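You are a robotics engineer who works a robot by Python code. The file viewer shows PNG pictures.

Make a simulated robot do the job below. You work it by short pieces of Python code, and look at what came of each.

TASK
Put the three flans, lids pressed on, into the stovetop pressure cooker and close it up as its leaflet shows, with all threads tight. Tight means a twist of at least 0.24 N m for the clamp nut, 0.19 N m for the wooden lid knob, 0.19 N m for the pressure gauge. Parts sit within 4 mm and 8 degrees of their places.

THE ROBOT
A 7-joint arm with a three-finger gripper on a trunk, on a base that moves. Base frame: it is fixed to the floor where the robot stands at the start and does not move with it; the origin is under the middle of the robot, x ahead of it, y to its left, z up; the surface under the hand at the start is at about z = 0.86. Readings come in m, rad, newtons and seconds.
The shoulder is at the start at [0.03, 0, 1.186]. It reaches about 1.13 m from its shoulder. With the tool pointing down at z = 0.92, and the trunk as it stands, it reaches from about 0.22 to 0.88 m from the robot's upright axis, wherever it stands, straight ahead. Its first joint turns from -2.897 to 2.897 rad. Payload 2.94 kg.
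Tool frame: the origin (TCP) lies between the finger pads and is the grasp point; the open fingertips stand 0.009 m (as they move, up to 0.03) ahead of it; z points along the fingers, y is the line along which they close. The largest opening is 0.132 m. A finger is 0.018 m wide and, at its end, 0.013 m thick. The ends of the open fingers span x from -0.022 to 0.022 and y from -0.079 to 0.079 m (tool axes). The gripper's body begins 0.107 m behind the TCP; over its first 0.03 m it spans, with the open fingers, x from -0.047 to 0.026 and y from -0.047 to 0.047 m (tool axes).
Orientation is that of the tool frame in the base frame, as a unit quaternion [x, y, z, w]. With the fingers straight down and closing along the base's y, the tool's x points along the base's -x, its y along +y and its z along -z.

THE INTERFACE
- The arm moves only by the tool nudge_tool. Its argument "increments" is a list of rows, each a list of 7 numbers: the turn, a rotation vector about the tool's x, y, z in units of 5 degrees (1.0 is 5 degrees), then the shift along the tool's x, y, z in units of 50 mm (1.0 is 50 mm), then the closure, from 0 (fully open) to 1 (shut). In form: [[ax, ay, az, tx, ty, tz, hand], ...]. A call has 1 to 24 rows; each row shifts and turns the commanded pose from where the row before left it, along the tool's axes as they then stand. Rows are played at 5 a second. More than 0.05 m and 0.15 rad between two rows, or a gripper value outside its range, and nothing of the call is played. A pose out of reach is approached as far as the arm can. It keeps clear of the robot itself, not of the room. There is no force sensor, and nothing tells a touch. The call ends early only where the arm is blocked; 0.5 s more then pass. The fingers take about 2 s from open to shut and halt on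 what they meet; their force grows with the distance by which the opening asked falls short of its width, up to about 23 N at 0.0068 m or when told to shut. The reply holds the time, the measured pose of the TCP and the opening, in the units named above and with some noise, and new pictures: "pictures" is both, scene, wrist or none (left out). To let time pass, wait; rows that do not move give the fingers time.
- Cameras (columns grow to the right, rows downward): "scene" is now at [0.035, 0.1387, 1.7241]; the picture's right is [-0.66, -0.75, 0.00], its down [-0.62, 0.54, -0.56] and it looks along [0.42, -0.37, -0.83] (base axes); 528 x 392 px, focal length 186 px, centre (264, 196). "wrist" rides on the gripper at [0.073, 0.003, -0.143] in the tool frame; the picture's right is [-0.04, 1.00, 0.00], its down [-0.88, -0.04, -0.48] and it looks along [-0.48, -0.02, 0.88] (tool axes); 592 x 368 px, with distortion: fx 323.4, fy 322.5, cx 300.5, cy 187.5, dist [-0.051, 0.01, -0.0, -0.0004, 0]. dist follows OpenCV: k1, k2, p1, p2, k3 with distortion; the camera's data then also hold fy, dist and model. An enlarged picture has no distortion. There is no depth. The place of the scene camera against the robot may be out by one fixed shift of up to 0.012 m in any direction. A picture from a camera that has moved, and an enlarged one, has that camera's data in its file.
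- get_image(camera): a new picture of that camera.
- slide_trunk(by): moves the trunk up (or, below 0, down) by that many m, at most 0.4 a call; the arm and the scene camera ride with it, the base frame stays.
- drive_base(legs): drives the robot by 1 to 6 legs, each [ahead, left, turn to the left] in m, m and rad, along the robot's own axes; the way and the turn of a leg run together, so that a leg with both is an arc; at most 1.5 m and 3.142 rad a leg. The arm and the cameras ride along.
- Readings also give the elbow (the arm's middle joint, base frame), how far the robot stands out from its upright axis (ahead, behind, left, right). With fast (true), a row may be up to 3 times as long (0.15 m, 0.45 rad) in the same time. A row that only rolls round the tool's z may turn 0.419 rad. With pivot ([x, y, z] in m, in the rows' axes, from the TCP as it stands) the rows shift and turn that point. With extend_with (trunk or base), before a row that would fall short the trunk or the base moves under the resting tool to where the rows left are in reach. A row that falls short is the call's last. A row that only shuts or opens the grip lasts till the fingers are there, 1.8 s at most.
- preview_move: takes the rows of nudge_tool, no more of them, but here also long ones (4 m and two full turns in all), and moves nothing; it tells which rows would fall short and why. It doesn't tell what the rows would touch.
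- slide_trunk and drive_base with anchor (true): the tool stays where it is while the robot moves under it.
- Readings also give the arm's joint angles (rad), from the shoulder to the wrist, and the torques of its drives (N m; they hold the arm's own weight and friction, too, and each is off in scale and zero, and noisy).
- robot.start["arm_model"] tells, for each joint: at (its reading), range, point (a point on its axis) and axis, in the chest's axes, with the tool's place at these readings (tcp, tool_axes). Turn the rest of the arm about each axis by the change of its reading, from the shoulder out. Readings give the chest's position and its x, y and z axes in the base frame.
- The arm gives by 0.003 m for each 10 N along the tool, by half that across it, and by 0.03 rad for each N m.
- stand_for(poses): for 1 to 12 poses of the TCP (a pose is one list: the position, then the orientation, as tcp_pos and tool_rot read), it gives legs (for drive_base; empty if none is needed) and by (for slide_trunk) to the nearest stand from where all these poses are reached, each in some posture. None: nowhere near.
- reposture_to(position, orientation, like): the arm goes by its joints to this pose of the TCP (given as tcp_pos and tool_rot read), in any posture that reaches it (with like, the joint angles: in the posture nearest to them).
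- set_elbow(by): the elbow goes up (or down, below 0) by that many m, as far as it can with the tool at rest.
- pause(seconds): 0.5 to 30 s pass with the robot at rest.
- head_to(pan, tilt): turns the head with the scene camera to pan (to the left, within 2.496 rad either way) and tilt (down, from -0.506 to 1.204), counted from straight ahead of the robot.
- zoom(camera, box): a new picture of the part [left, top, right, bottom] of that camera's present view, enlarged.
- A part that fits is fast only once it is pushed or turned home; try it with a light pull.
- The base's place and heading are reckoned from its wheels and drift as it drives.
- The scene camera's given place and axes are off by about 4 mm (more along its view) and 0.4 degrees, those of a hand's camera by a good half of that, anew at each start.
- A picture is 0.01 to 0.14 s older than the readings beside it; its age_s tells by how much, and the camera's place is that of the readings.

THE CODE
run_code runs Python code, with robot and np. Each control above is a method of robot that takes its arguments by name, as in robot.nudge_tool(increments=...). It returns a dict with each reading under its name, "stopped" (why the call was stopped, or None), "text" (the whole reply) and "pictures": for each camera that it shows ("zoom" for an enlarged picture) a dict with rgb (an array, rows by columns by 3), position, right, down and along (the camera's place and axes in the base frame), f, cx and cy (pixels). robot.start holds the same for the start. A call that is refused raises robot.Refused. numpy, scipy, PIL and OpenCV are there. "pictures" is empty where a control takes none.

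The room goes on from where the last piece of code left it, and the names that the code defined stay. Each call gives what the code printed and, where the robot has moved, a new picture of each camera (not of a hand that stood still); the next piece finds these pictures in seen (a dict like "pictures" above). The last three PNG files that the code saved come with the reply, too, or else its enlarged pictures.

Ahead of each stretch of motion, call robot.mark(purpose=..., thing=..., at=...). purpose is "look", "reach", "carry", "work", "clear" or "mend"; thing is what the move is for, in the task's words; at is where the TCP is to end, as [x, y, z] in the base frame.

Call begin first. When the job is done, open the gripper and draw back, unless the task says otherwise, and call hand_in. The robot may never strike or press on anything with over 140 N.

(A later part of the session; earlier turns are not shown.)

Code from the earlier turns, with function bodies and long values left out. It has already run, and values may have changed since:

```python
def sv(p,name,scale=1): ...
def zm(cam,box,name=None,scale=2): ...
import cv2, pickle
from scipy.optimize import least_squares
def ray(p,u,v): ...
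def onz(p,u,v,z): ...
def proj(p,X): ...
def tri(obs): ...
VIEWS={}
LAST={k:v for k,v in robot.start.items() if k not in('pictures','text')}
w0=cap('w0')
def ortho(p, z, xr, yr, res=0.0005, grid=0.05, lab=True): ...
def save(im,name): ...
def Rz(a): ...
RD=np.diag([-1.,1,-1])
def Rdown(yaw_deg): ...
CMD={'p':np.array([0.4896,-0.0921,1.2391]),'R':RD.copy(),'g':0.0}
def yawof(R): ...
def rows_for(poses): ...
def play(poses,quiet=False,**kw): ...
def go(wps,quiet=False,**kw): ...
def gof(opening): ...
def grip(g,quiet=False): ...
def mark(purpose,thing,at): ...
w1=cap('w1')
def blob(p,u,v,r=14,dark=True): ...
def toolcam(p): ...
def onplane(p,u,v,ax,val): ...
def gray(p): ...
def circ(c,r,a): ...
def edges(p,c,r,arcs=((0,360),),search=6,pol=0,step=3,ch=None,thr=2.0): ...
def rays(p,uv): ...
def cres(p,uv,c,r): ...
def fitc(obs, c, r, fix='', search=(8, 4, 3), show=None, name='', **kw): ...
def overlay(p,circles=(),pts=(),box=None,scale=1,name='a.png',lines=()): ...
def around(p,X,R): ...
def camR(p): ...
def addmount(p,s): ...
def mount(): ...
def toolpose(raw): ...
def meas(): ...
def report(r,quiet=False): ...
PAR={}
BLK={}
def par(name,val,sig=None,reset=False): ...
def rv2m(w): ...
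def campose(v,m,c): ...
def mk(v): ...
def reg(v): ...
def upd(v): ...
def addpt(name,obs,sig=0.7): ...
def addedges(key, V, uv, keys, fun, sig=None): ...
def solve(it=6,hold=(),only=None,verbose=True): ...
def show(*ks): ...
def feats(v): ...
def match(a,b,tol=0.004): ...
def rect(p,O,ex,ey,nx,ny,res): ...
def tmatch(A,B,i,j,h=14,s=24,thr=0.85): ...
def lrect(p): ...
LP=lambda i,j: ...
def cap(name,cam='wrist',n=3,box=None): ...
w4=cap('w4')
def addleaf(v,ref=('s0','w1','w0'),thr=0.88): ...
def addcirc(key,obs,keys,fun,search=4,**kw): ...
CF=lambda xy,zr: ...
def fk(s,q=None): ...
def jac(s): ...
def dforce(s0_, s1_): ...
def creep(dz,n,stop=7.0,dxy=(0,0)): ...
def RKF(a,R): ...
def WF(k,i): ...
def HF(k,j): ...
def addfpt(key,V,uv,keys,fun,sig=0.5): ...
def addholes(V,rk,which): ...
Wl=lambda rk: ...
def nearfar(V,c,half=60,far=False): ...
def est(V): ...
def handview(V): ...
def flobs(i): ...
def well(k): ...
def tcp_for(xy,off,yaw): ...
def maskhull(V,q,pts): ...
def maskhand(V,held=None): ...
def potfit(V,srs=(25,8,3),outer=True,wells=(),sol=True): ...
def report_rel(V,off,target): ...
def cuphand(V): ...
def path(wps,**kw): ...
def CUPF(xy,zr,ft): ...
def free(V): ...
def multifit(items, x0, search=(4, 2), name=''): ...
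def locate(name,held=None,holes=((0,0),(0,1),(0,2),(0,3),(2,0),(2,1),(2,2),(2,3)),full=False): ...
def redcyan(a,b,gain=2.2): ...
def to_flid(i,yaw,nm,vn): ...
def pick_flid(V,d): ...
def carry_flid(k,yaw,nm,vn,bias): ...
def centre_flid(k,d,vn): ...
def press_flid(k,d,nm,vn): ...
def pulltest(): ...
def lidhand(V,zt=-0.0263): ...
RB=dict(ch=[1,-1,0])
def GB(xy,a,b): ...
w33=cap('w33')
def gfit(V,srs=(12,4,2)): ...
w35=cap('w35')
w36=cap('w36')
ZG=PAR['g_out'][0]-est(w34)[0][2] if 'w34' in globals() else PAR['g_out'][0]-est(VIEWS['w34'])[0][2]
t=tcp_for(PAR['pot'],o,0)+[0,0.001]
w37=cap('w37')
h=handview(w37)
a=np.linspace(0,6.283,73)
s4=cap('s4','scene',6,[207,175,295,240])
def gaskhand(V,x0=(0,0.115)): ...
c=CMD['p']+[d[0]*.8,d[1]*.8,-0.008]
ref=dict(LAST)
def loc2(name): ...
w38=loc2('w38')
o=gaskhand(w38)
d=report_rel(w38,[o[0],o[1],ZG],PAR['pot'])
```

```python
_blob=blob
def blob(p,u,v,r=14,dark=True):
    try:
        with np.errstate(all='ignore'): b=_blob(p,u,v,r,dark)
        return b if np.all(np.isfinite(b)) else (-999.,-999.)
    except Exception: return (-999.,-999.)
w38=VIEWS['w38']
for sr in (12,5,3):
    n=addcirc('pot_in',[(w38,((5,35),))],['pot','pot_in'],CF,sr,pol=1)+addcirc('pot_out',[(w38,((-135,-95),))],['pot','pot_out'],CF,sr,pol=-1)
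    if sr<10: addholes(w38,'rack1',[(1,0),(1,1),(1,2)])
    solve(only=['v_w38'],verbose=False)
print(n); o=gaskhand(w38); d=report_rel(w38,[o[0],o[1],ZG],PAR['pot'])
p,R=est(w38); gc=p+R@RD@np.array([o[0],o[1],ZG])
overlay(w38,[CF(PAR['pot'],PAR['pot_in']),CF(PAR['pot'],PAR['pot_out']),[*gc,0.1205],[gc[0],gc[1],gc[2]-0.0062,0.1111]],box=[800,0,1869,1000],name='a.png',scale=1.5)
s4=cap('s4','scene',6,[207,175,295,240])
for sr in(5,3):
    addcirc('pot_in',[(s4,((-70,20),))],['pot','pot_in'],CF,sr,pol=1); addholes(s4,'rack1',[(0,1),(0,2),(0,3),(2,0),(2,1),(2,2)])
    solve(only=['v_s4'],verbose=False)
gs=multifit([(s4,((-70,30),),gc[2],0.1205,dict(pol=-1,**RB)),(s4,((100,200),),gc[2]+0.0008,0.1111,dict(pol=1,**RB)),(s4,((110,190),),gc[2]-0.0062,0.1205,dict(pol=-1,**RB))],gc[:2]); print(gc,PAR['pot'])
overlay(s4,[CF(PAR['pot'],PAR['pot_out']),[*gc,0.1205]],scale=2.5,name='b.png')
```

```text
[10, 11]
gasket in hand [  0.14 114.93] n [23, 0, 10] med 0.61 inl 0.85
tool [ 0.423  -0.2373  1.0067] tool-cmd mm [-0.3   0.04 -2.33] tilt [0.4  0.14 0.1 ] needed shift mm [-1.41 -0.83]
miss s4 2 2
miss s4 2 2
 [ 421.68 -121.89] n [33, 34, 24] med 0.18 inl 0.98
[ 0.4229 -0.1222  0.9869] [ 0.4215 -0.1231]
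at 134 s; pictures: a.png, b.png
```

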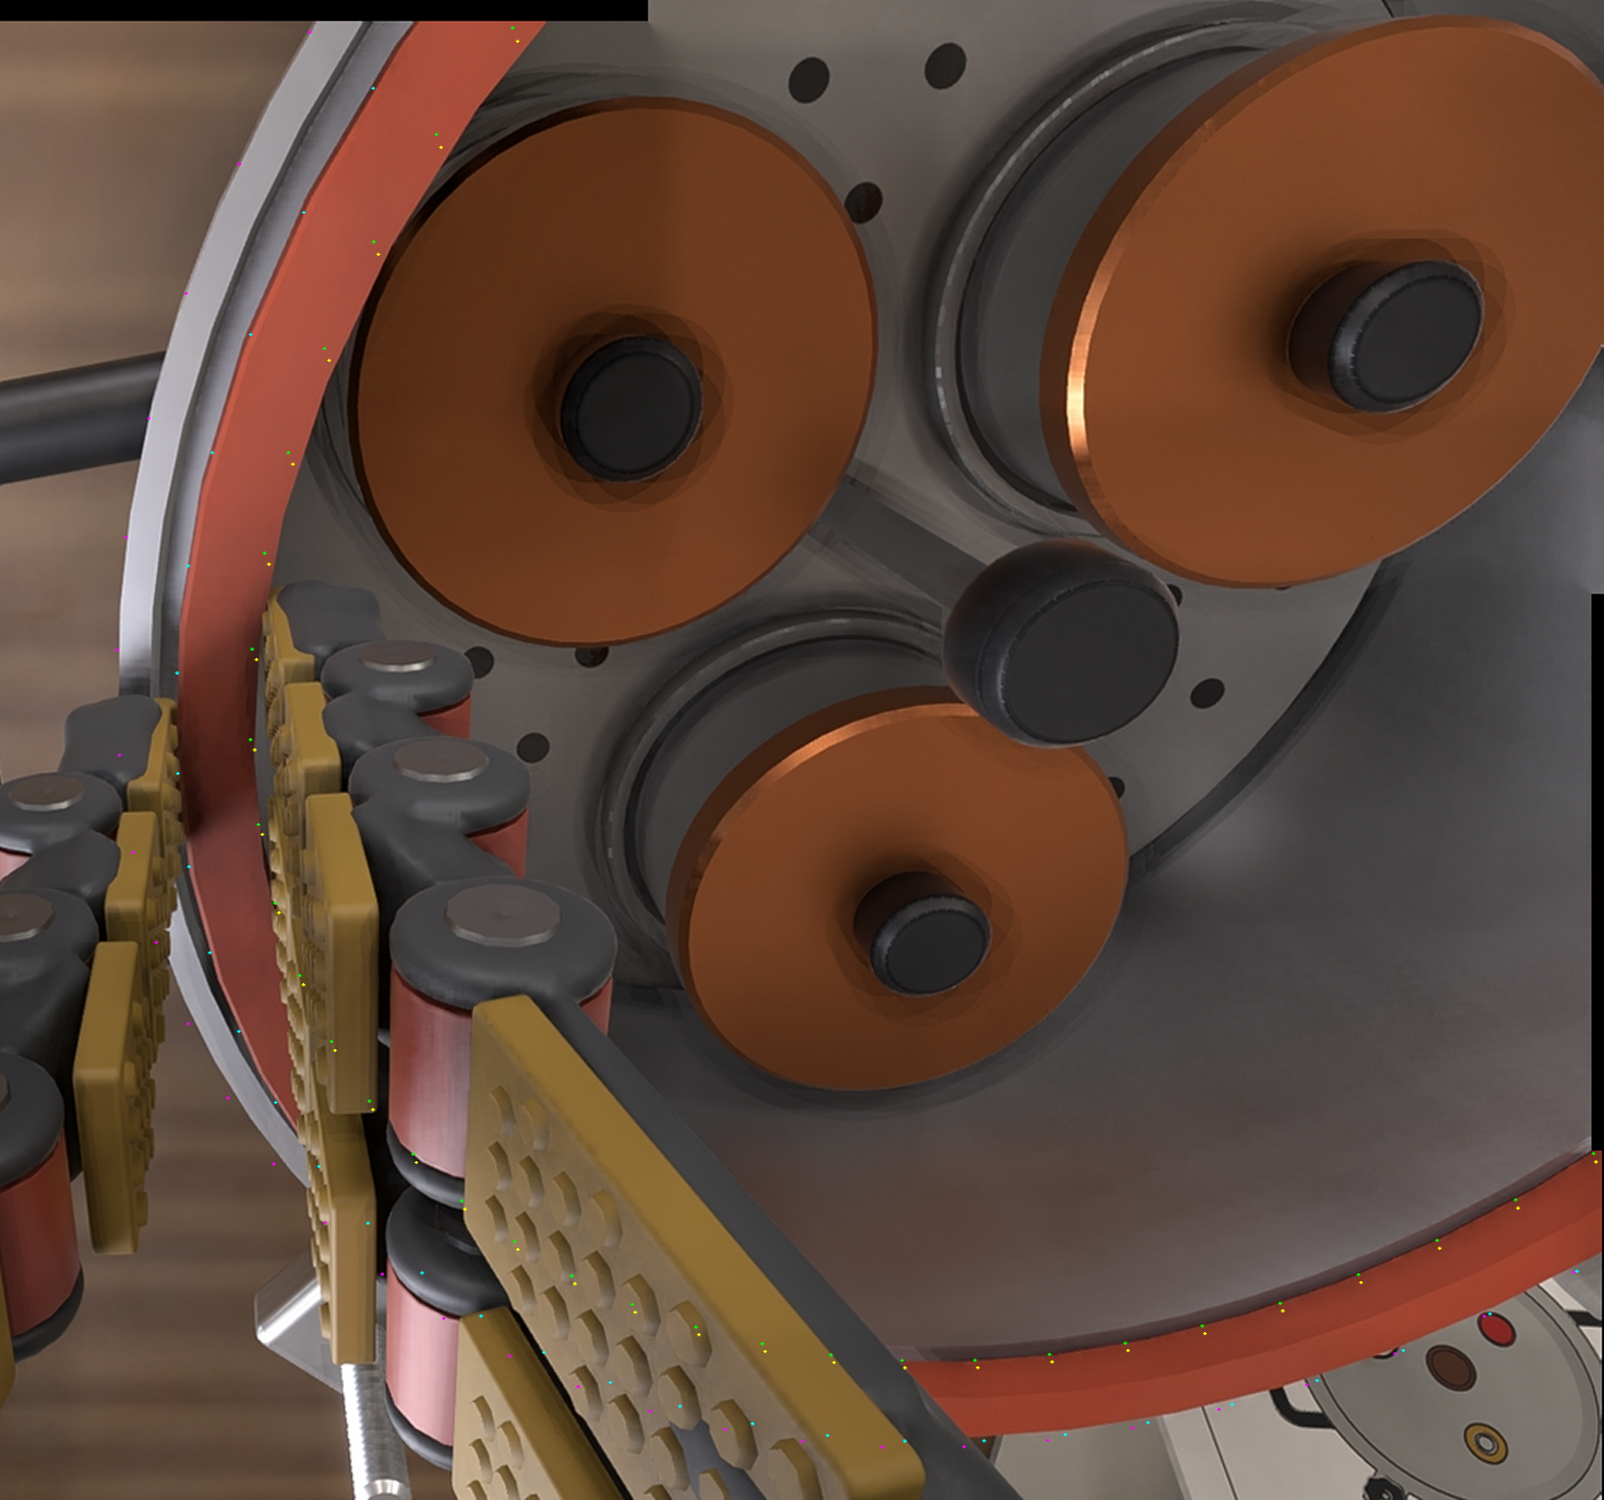

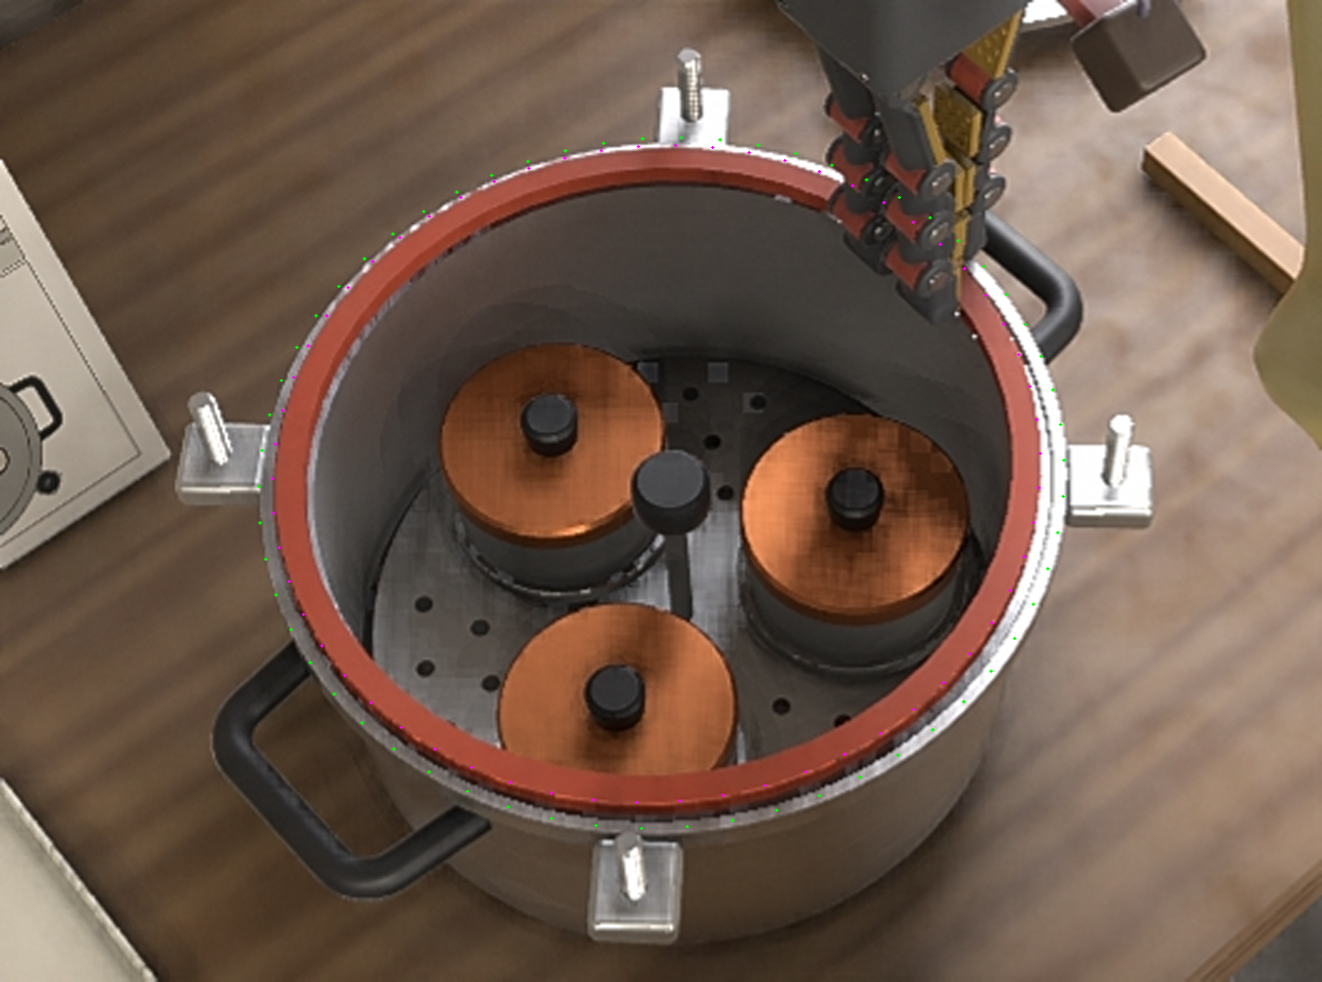

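```python
for k in [k for k in BLK if k[1] in('w38','s4')]: del BLK[k]
mark('clear','gasket',CMD['p']+[0,0,0.06])
grip(gof(0.024))
w39=cap('w39'); sv(w39,'a.png')
s5=cap('s5','scene',6,[207,175,295,240]); sv(s5,'b.png',2)
```

```text
t=134.3 p [ 0.4229 -0.2369  1.0095] err [-0.4  0.5  0.5] rd [ 0.4 -0.  -0.1] rot [0.22 0.08 0.21] yaw 0.2 open 0.0245 q7 -0.55 tq [0.23, -19.25, -18.64, -10.36, 0.06, -0.11, 0.22]
at 134 s; pictures: scene, wrist, a.png, b.png
```

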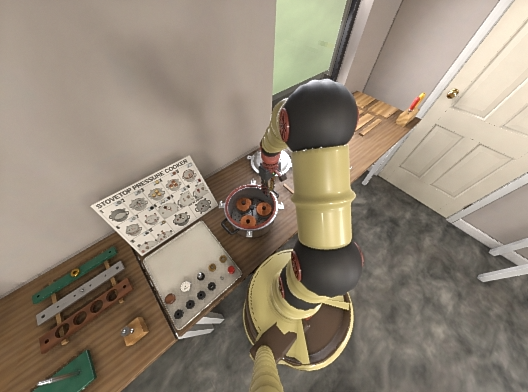

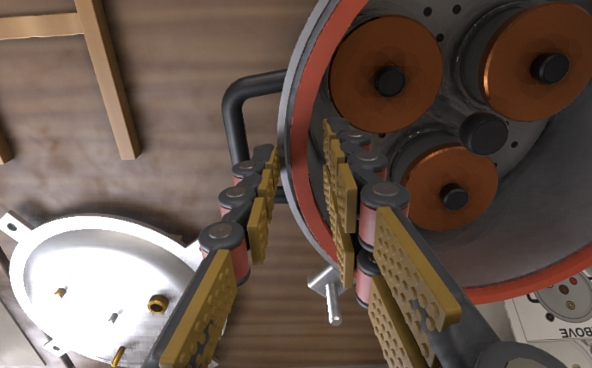

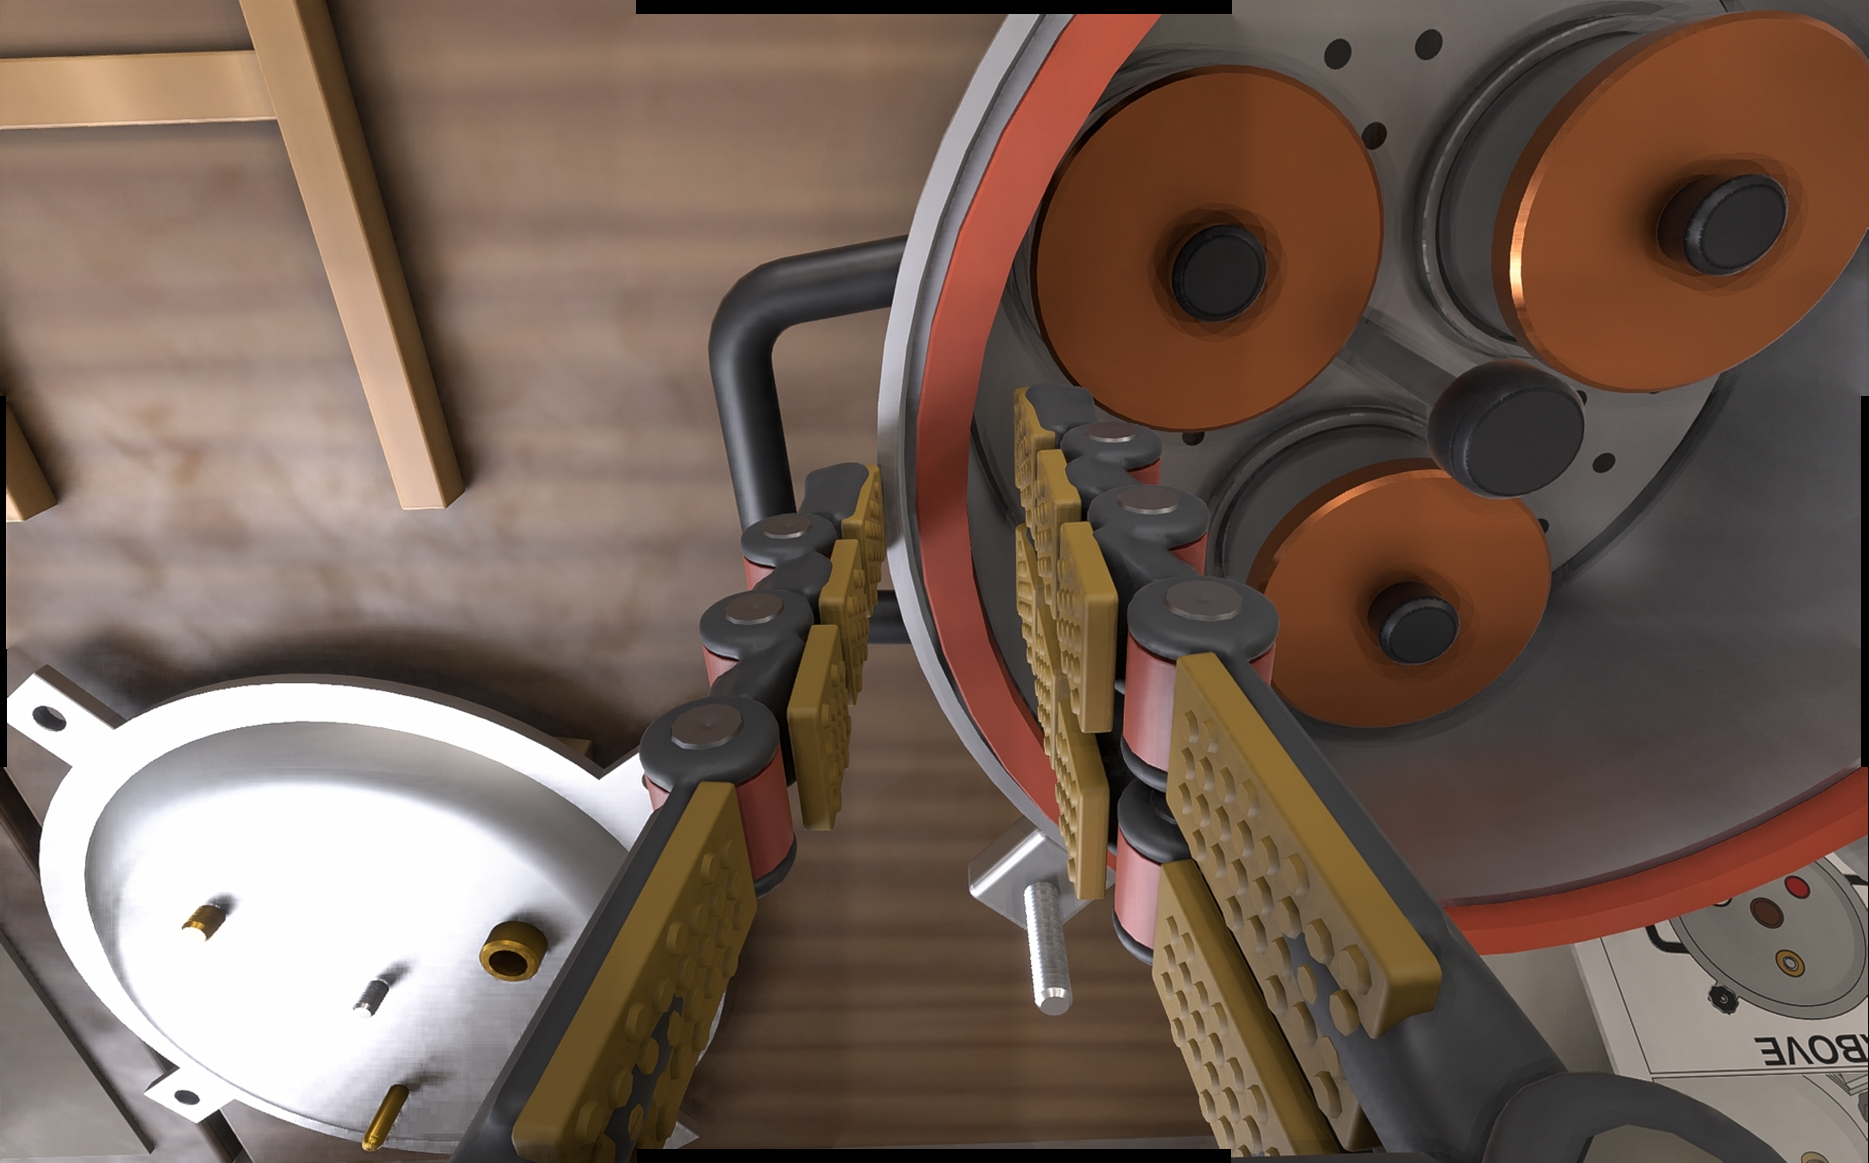

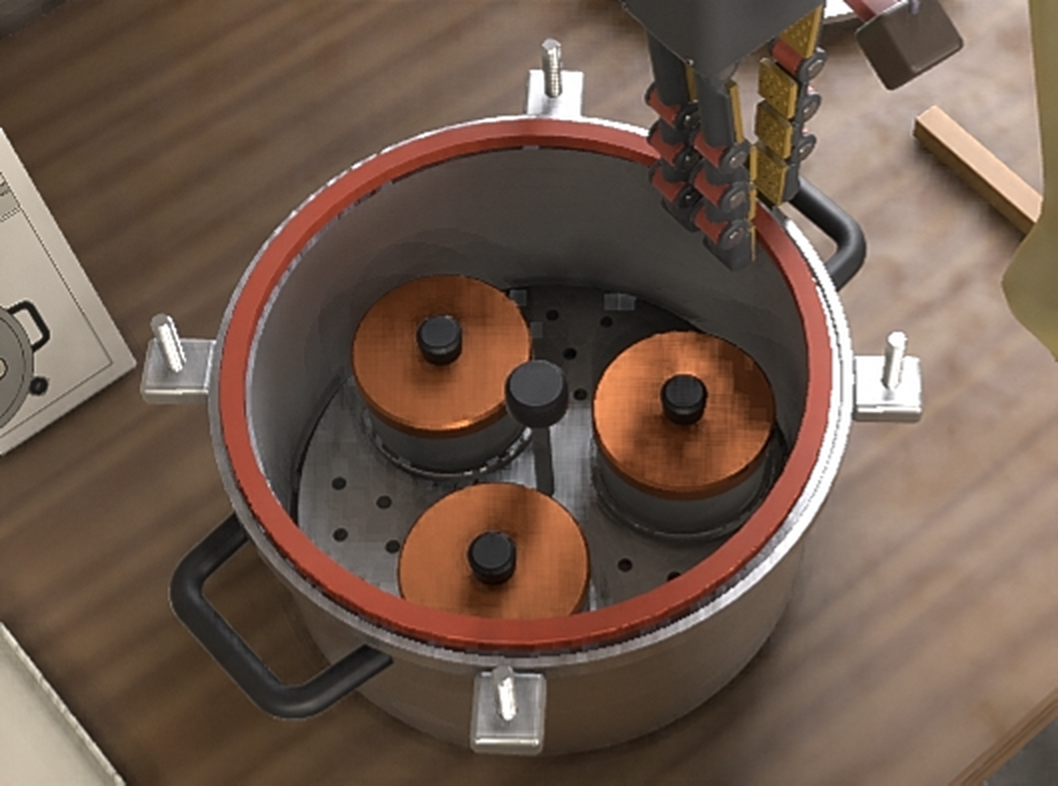

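```python
addpt('lidNR',[('w0',75.5,361),('s2',860,211),('w37',81.5,705.5),('w33',1102.5,1050.5),('w39',49,718)],1.0)
addpt('lidNL',[('w37',668.5,766),('w33',1749.5,1106),('w21',182.5,681.5),('w30',190,736),('w6',265.5,843.5)],1.2)
addpt('lidFR',[('w37',209,1077),('w39',186.5,1097.5)],1.2); addpt('lidFL',[('w21',277,1116),('w30',64,1108)],1.5)
addpt('stFR',[('w37',1053,970),('w39',1053.5,1005),('w21',320,940)],1.0); addpt('stFL',[('w21',1697,907),('w16',1822,1132)],1.2)
for V in (w37,w39): addholes(V,'rack1',[(1,0),(1,1),(1,2)])
BLK.pop(('pot_in','w37'),None)
addcirc('pot_out',[(w39,((-135,-60),))],['pot','pot_out'],CF,8,pol=-1); addcirc('pot_out',[(s5,((-60,0),(150,260)))],['pot','pot_out'],CF,4,pol=-1)
addholes(s5,'rack1',[(0,1),(0,2),(0,3),(2,0),(2,1)])
addpt('stFR',[('s5',551.5/2,45/2)],1.0); addpt('stFL',[('s5',161/2,320/2)],1.0)
solve(); show('v_w37','v_w39','v_s5','lidNL','lidNR','lidFL','lidFR','stFR','stFL','pot')
def ringfit(items,x0):
    # items (view,arcs,dz,r,kw); x = cx,cy,cz,sx,sy (slopes)
    x=np.array(x0,float)
    def tv(V,x):
        Rr=rv2m([x[4],-x[3],0]); q=dict(V); gray(V); q['G']=V['G']; q['position']=Rr.T@(V['position']-x[:3])
        for k in('right','down','along'): q[k]=Rr.T@V[k]
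        return q
    for sr in(6,3,2):
        E=[edges(tv(V,x),np.array([0,0,dz]),r,arcs,sr,**kw) for V,arcs,dz,r,kw in items]
        f=lambda y:np.concatenate([cres(tv(V,y),e,[0,0,dz],r) for (V,_,dz,r,_),e in zip(items,E)])
        x=least_squares(f,x,loss='cauchy',f_scale=0.7,x_scale=1e-3).x
    res=f(x); print('ring',x[:3],'tilt deg',np.degrees(x[3:]).round(2),[len(e) for e in E],np.median(np.abs(res)).round(2)); return x
GO=dict(pol=-1,**RB); GI=dict(pol=1,**RB)
gx=ringfit([(s5,((-65,50),),-0.0008,0.1205,GO),(s5,((70,220),),0,0.1111,GI),(s5,((-60,20),),-0.007,0.1111,GI),
 (w39,((-130,-55),(5,30)),-0.0008,0.1205,GO),(w39,((2,35),),-0.007,0.1111,GI),(w39,((-130,-95),),0,0.1111,GI)],[0.4228,-0.1227,0.988,0,0])
overlay(w39,[[*PAR['pot'],0.987,0.1205],[*PAR['pot'],0.9808,0.1107]],box=[1400,700,1869,1000],scale=3,name='a.png')
overlay(s5,[[*PAR['pot'],0.987,0.1205],[*PAR['pot'],0.9878,0.1111]],box=[90,40,450,350],scale=4,name='b.png')
```

```text
BA n 564 rms 0.49 it 6
v_w37 [-0.88  0.08 -1.26] [ 0.055 -0.061 -0.007] sd [0.2  0.26 0.2 ] [0.045 0.035 0.035]
v_w39 [ 0.12  0.37 -0.22] [ 0.027 -0.08   0.015] sd [0.2  0.23 0.2 ] [0.042 0.035 0.035]
v_s5 [-0.25 -0.13  0.71] [-0.013  0.009 -0.011] sd [0.62 0.61 0.56] [0.049 0.05  0.062]
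lidNL [ 0.5659 -0.3441  0.8824] sd mm [0.42 0.41 2.37]
lidNR [ 0.5298 -0.5413  0.8822] sd mm [0.55 0.55 2.38]
lidFL [ 0.7631 -0.3802  0.8826] sd mm [0.83 0.7  2.46]
lidFR [ 0.7271 -0.5773  0.8823] sd mm [1.39 1.54 2.68]
stFR [ 0.5256 -0.2195  1.0121] sd mm [0.4  0.35 2.36]
stFL [ 0.5176 -0.0193  1.0127] sd mm [0.41 0.41 2.36]
pot [ 0.4214 -0.1231] sd mm [0.3 0.3]
ring [ 0.4234 -0.1225  0.9884] tilt deg [-0.11  0.13] [38, 50, 27, 24, 11, 12] 0.25
at 134 s; pictures: a.png, b.png
```

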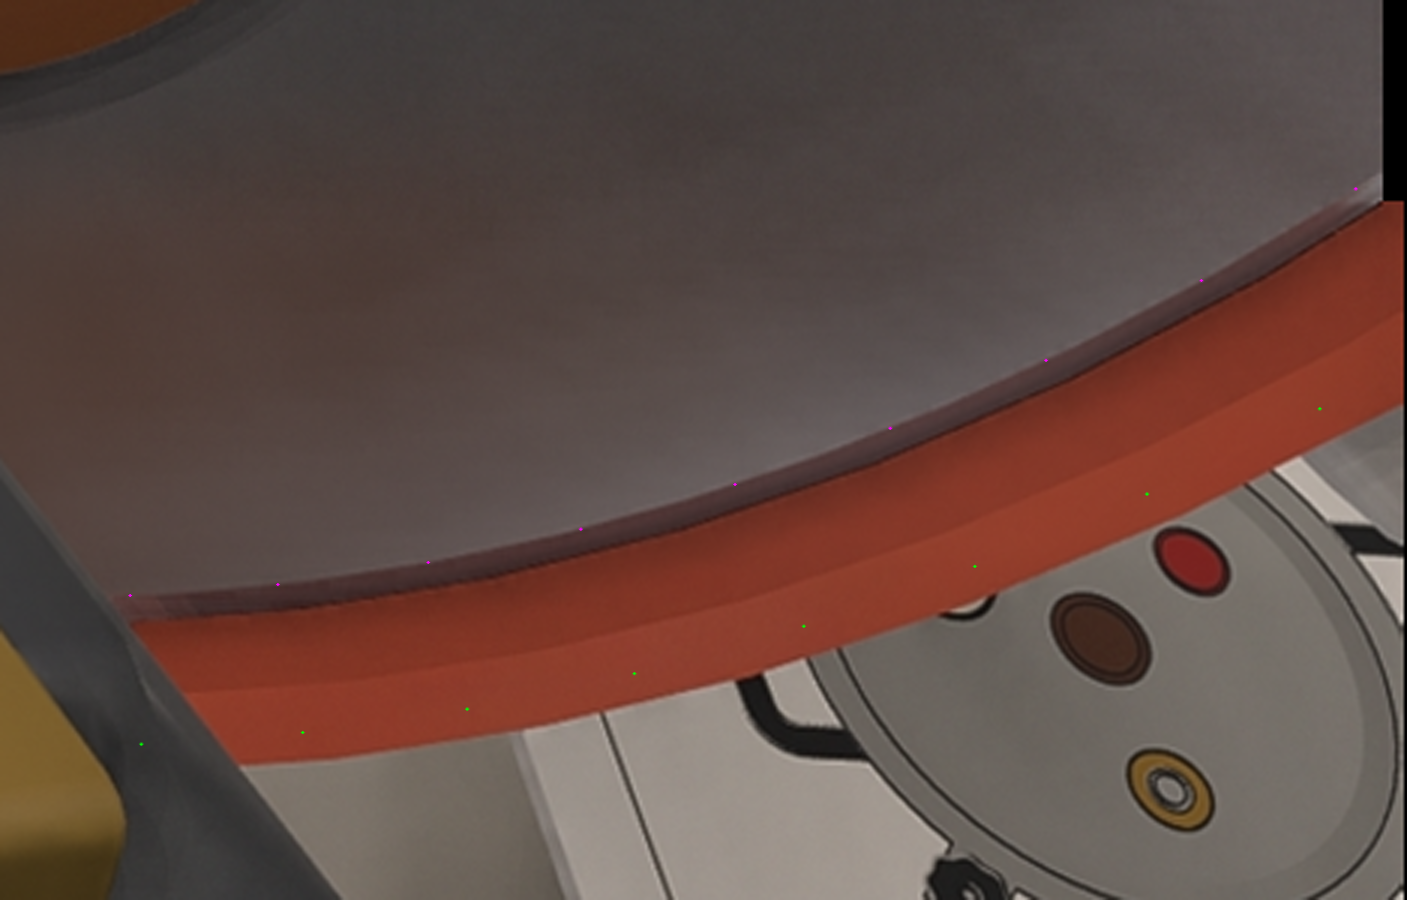

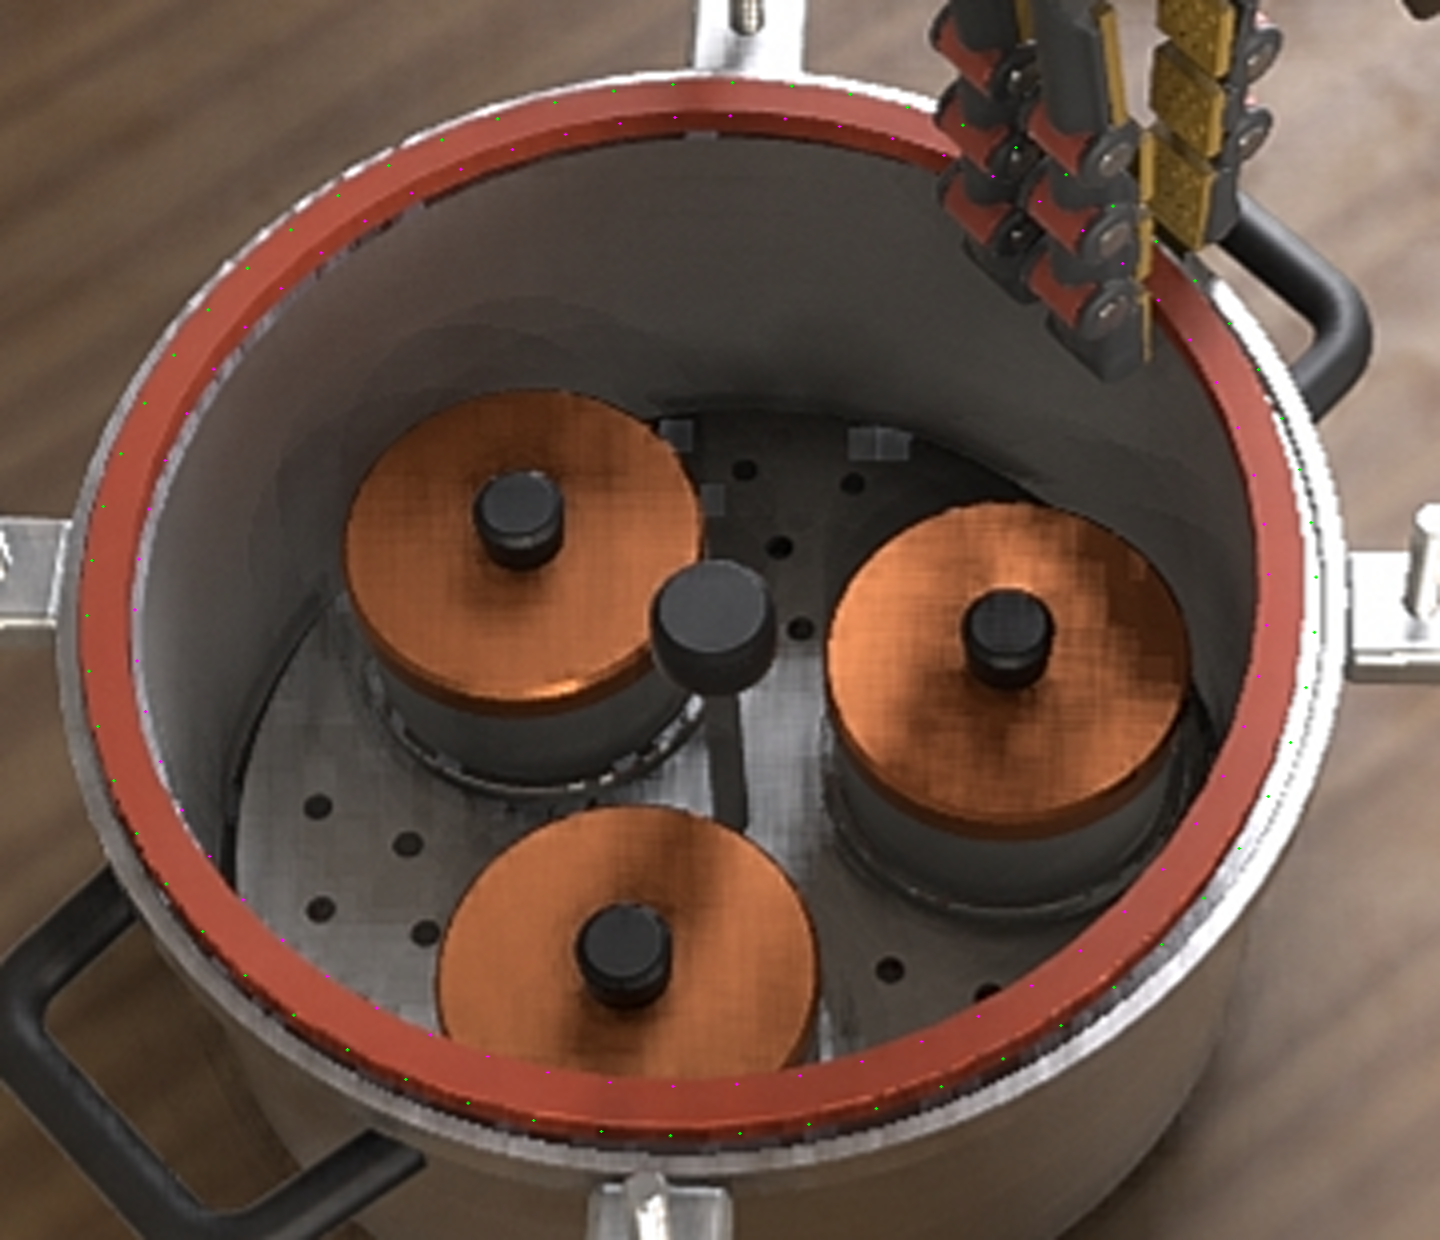

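```python
def crop(V,X,R,size=400):
    b=around(V,X,R); cx,cy=(b[0]+b[2])/2,(b[1]+b[3])/2; s=size/(b[2]-b[0])
    M=np.array([[s,0,size/2-s*cx],[0,s,size/2-s*cy]]); q=dict(V); q.pop('G',None)
    q['rgb']=cv2.warpAffine(V['rgb'],M,(size,size),flags=cv2.INTER_CUBIC); q['f']=V['f']*s; q['cx']=s*(V['cx']-cx)+size/2; q['cy']=s*(V['cy']-cy)+size/2
    q['valid']=np.ones((size,size),bool); q['M']=M; return q
def sheet(views,Xs,R,circs=None,size=400,name='a.png'):
    rows=[]
    for i,X in enumerate(Xs):
        rows.append(np.hstack([overlay(crop(V,X,R,size),circs[i] if circs else (),name=None) for V in views]))
    save(np.vstack(rows),name)
F={'ctr':[('w0',285,577),('w1',55,368),('w4',244,783),('w37',384,988),('w39',365,1010)],
'gauge':[('w0',172,511),('w4',112,713),('w37',222,911),('w39',195,930)],
'vent':[('w0',294,682),('w1',80,541),('w4',245,898),('w37',389,1121),('w39',371,1145)],
'sock':[('w0',380,538),('w1',198,294),('w4',352,744),('w37',524,942),('w39',509,963),('w6',105,1029)]}
LF={}
for k,o in F.items():
    LF[k],e=tri([(VIEWS[a],u,v) for a,u,v in o]); print(k,LF[k],np.round(e*1e3,1))
LC=np.mean([PAR[k] for k in('lidNL','lidNR','lidFL','lidFR')],0); print(LC)
for k in LF: d=LF[k]-LC; print(k,np.hypot(*d[:2]),np.degrees(np.arctan2(d[1],d[0]))+10.4)
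ZT=0.899
cs=[[[*LF[k],r],[*LF[k][:2],ZT,r]] for k,r in(('ctr',.003),('gauge',.004),('vent',.003),('sock',.010))]
sheet([w0,w1,w4,w37],[LF[k]-[0,0,.008] for k in('ctr','gauge','vent','sock')],0.022,cs)
```

```text
ctr [ 0.6459 -0.4602  0.9076] [0.5 1.  0.8 0.4 0.6]
gauge [ 0.6055 -0.5075  0.9053] [0.4 0.8 0.2 0.3]
vent [ 0.706  -0.4706  0.9206] [0.9 0.5 1.1 0.4 0.5]
sock [ 0.6244 -0.4015  0.9069] [0.8 0.4 0.8 0.2 0.6 0.5]
[ 0.6465 -0.4607  0.8824]
ctr 0.0007888009329226478 149.44902071554714
gauge 0.06217572188353283 -120.77132497291026
vent 0.06032100571051137 0.9250153431617978
sock 0.06315629711872005 120.86607896537788
at 134 s; pictures: a.png
```

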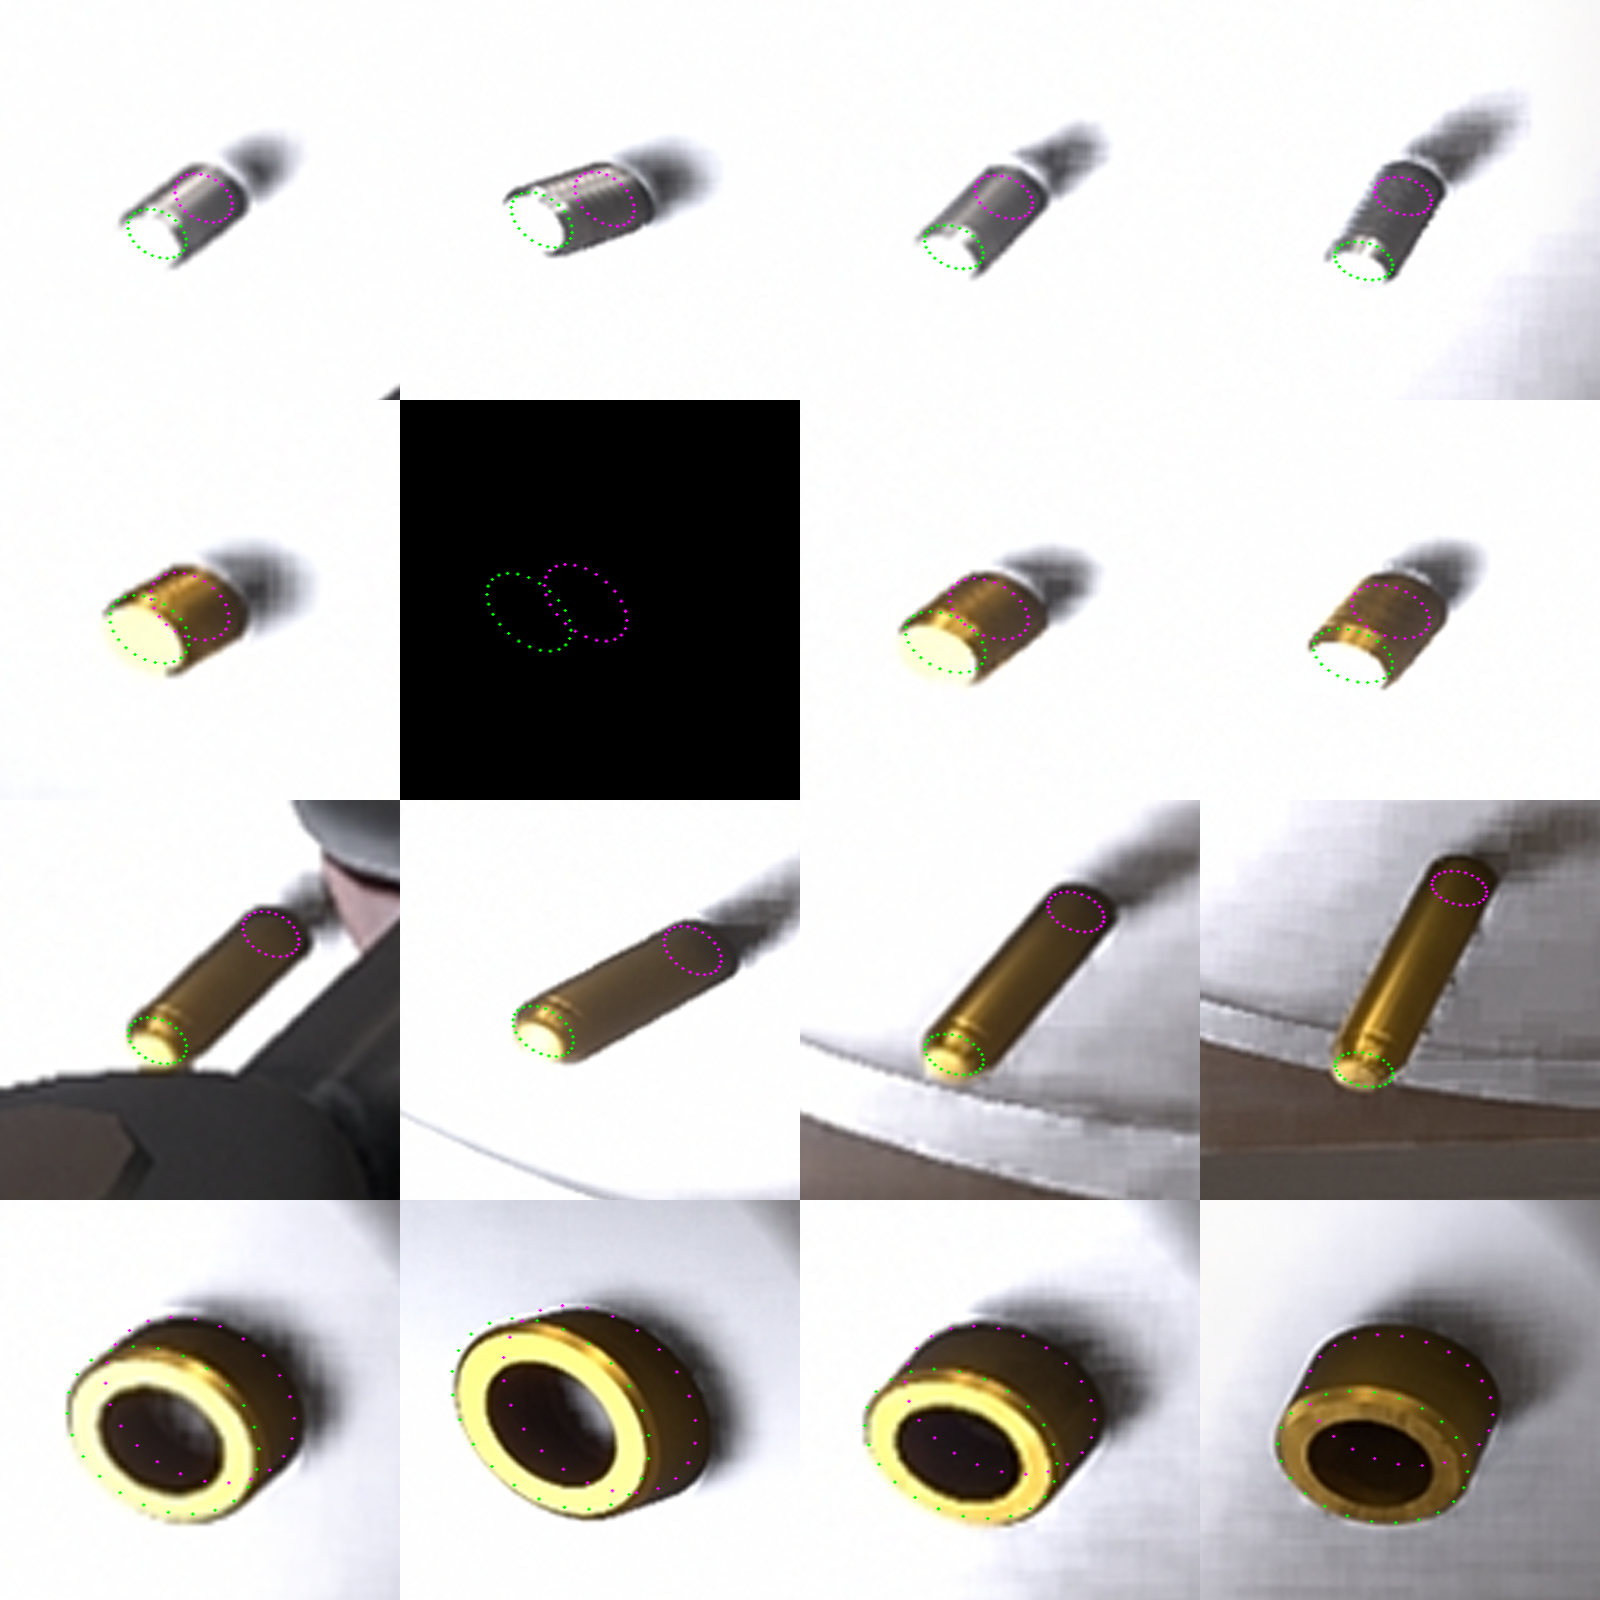

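```python
par('lid0',[*LC[:2],0.8824,np.radians(-10.4)]); par('lidg',[0.1417,0.0058,0.062,0.0246,0.0065])
def LH(k): return lambda a,g:(a[0]+g[0]*np.cos(a[3]+np.pi/4+k*np.pi/2),a[1]+g[0]*np.sin(a[3]+np.pi/4+k*np.pi/2),a[2],g[1])
def LS(a,g): return (a[0]+g[2]*np.cos(a[3]+2*np.pi/3),a[1]+g[2]*np.sin(a[3]+2*np.pi/3),a[2]+g[3],g[4])
def lidfit(V,key,holes,sock=True,srs=(6,3,2),sol='view'):
    for sr in srs:
        n=[addcirc(key+'h%d'%k,[V],[key,'lidg'],LH(k),sr,pol=1,step=12) for k in holes]
        if sock: n.append(addcirc(key+'s',[V],[key,'lidg'],LS,sr,pol=1,step=12))
        if sol=='view': solve(only=['v_'+V['name']],verbose=False)
        elif sol: solve(only=sol,verbose=False)
    return n
for V,hs in((w0,(0,1,2,3)),(w1,(0,1)),(w4,(0,1,3)),(w37,(1,2,3)),(w39,(2,3)),(w33,(1,2))): lidfit(V,'lid0',hs,V is not w33,srs=(3,),sol=None)
solve()
for V,hs in((w0,(0,1,2,3)),(w1,(0,1)),(w4,(0,1,3)),(w37,(1,2,3)),(w39,(2,3)),(w33,(1,2))): print(lidfit(V,'lid0',hs,V is not w33,srs=(2,),sol=None))
solve(); show('lid0','lidg'); print(np.degrees(PAR['lid0'][3]))
a=PAR['lid0']; LY=np.degrees(a[3])+30; LOFF=np.array([0,-0.0337]); t=tcp_for(a,LOFF,LY); print(t,LY)
mark('reach','pot lid',[t[0],t[1],0.9225]); c=CMD['p'].copy()
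go([[c[0],c[1],1.075],[t[0]-0.01,t[1],1.06],[t[0],t[1],0.948]],R=Rdown(LY),g=gof(0.090),v=0.038,blend=0.04,rspan=(0.2,0.85),gspan=(0.15,0.8))
w40=cap('w40'); 
overlay(w40,[LH(k)(PAR['lid0'],PAR['lidg']) for k in range(4)]+[LS(PAR['lid0'],PAR['lidg']),[*PAR['lid0'][:2],0.9076,0.004]],name='a.png')
```

```text
BA n 573 rms 0.49 it 6
[[30], [30], [30], [30], [30]]
[[30], [30], [30]]
[[30], [30], [30], [30]]
[[0], [30], [30], [0]]
[[30], [30], [30]]
[[0], [7]]
BA n 573 rms 0.49 it 6
lid0 [ 0.6465 -0.4607  0.8825 -0.1814] sd mm [0.43 0.43 2.36 0.64]
lidg [0.1417 0.005  0.062  0.0242 0.0066] sd mm [0.11 0.01 0.1  0.1  0.02]
-10.394055879451793
[ 0.6352 -0.429 ] 19.60594412054821
t=137.4 p [ 0.6342 -0.4286  0.9472] err [-0.9  0.3 -0.8] rd [1.7 0.6 0.1] rot [-0.04  0.09 -0.01] yaw 19.6 open 0.0901 q7 -0.96 tq [0.42, -37.04, -24.79, -13.44, 0.11, 0.09, 0.27]
at 137 s; pictures: scene, wrist, a.png
```

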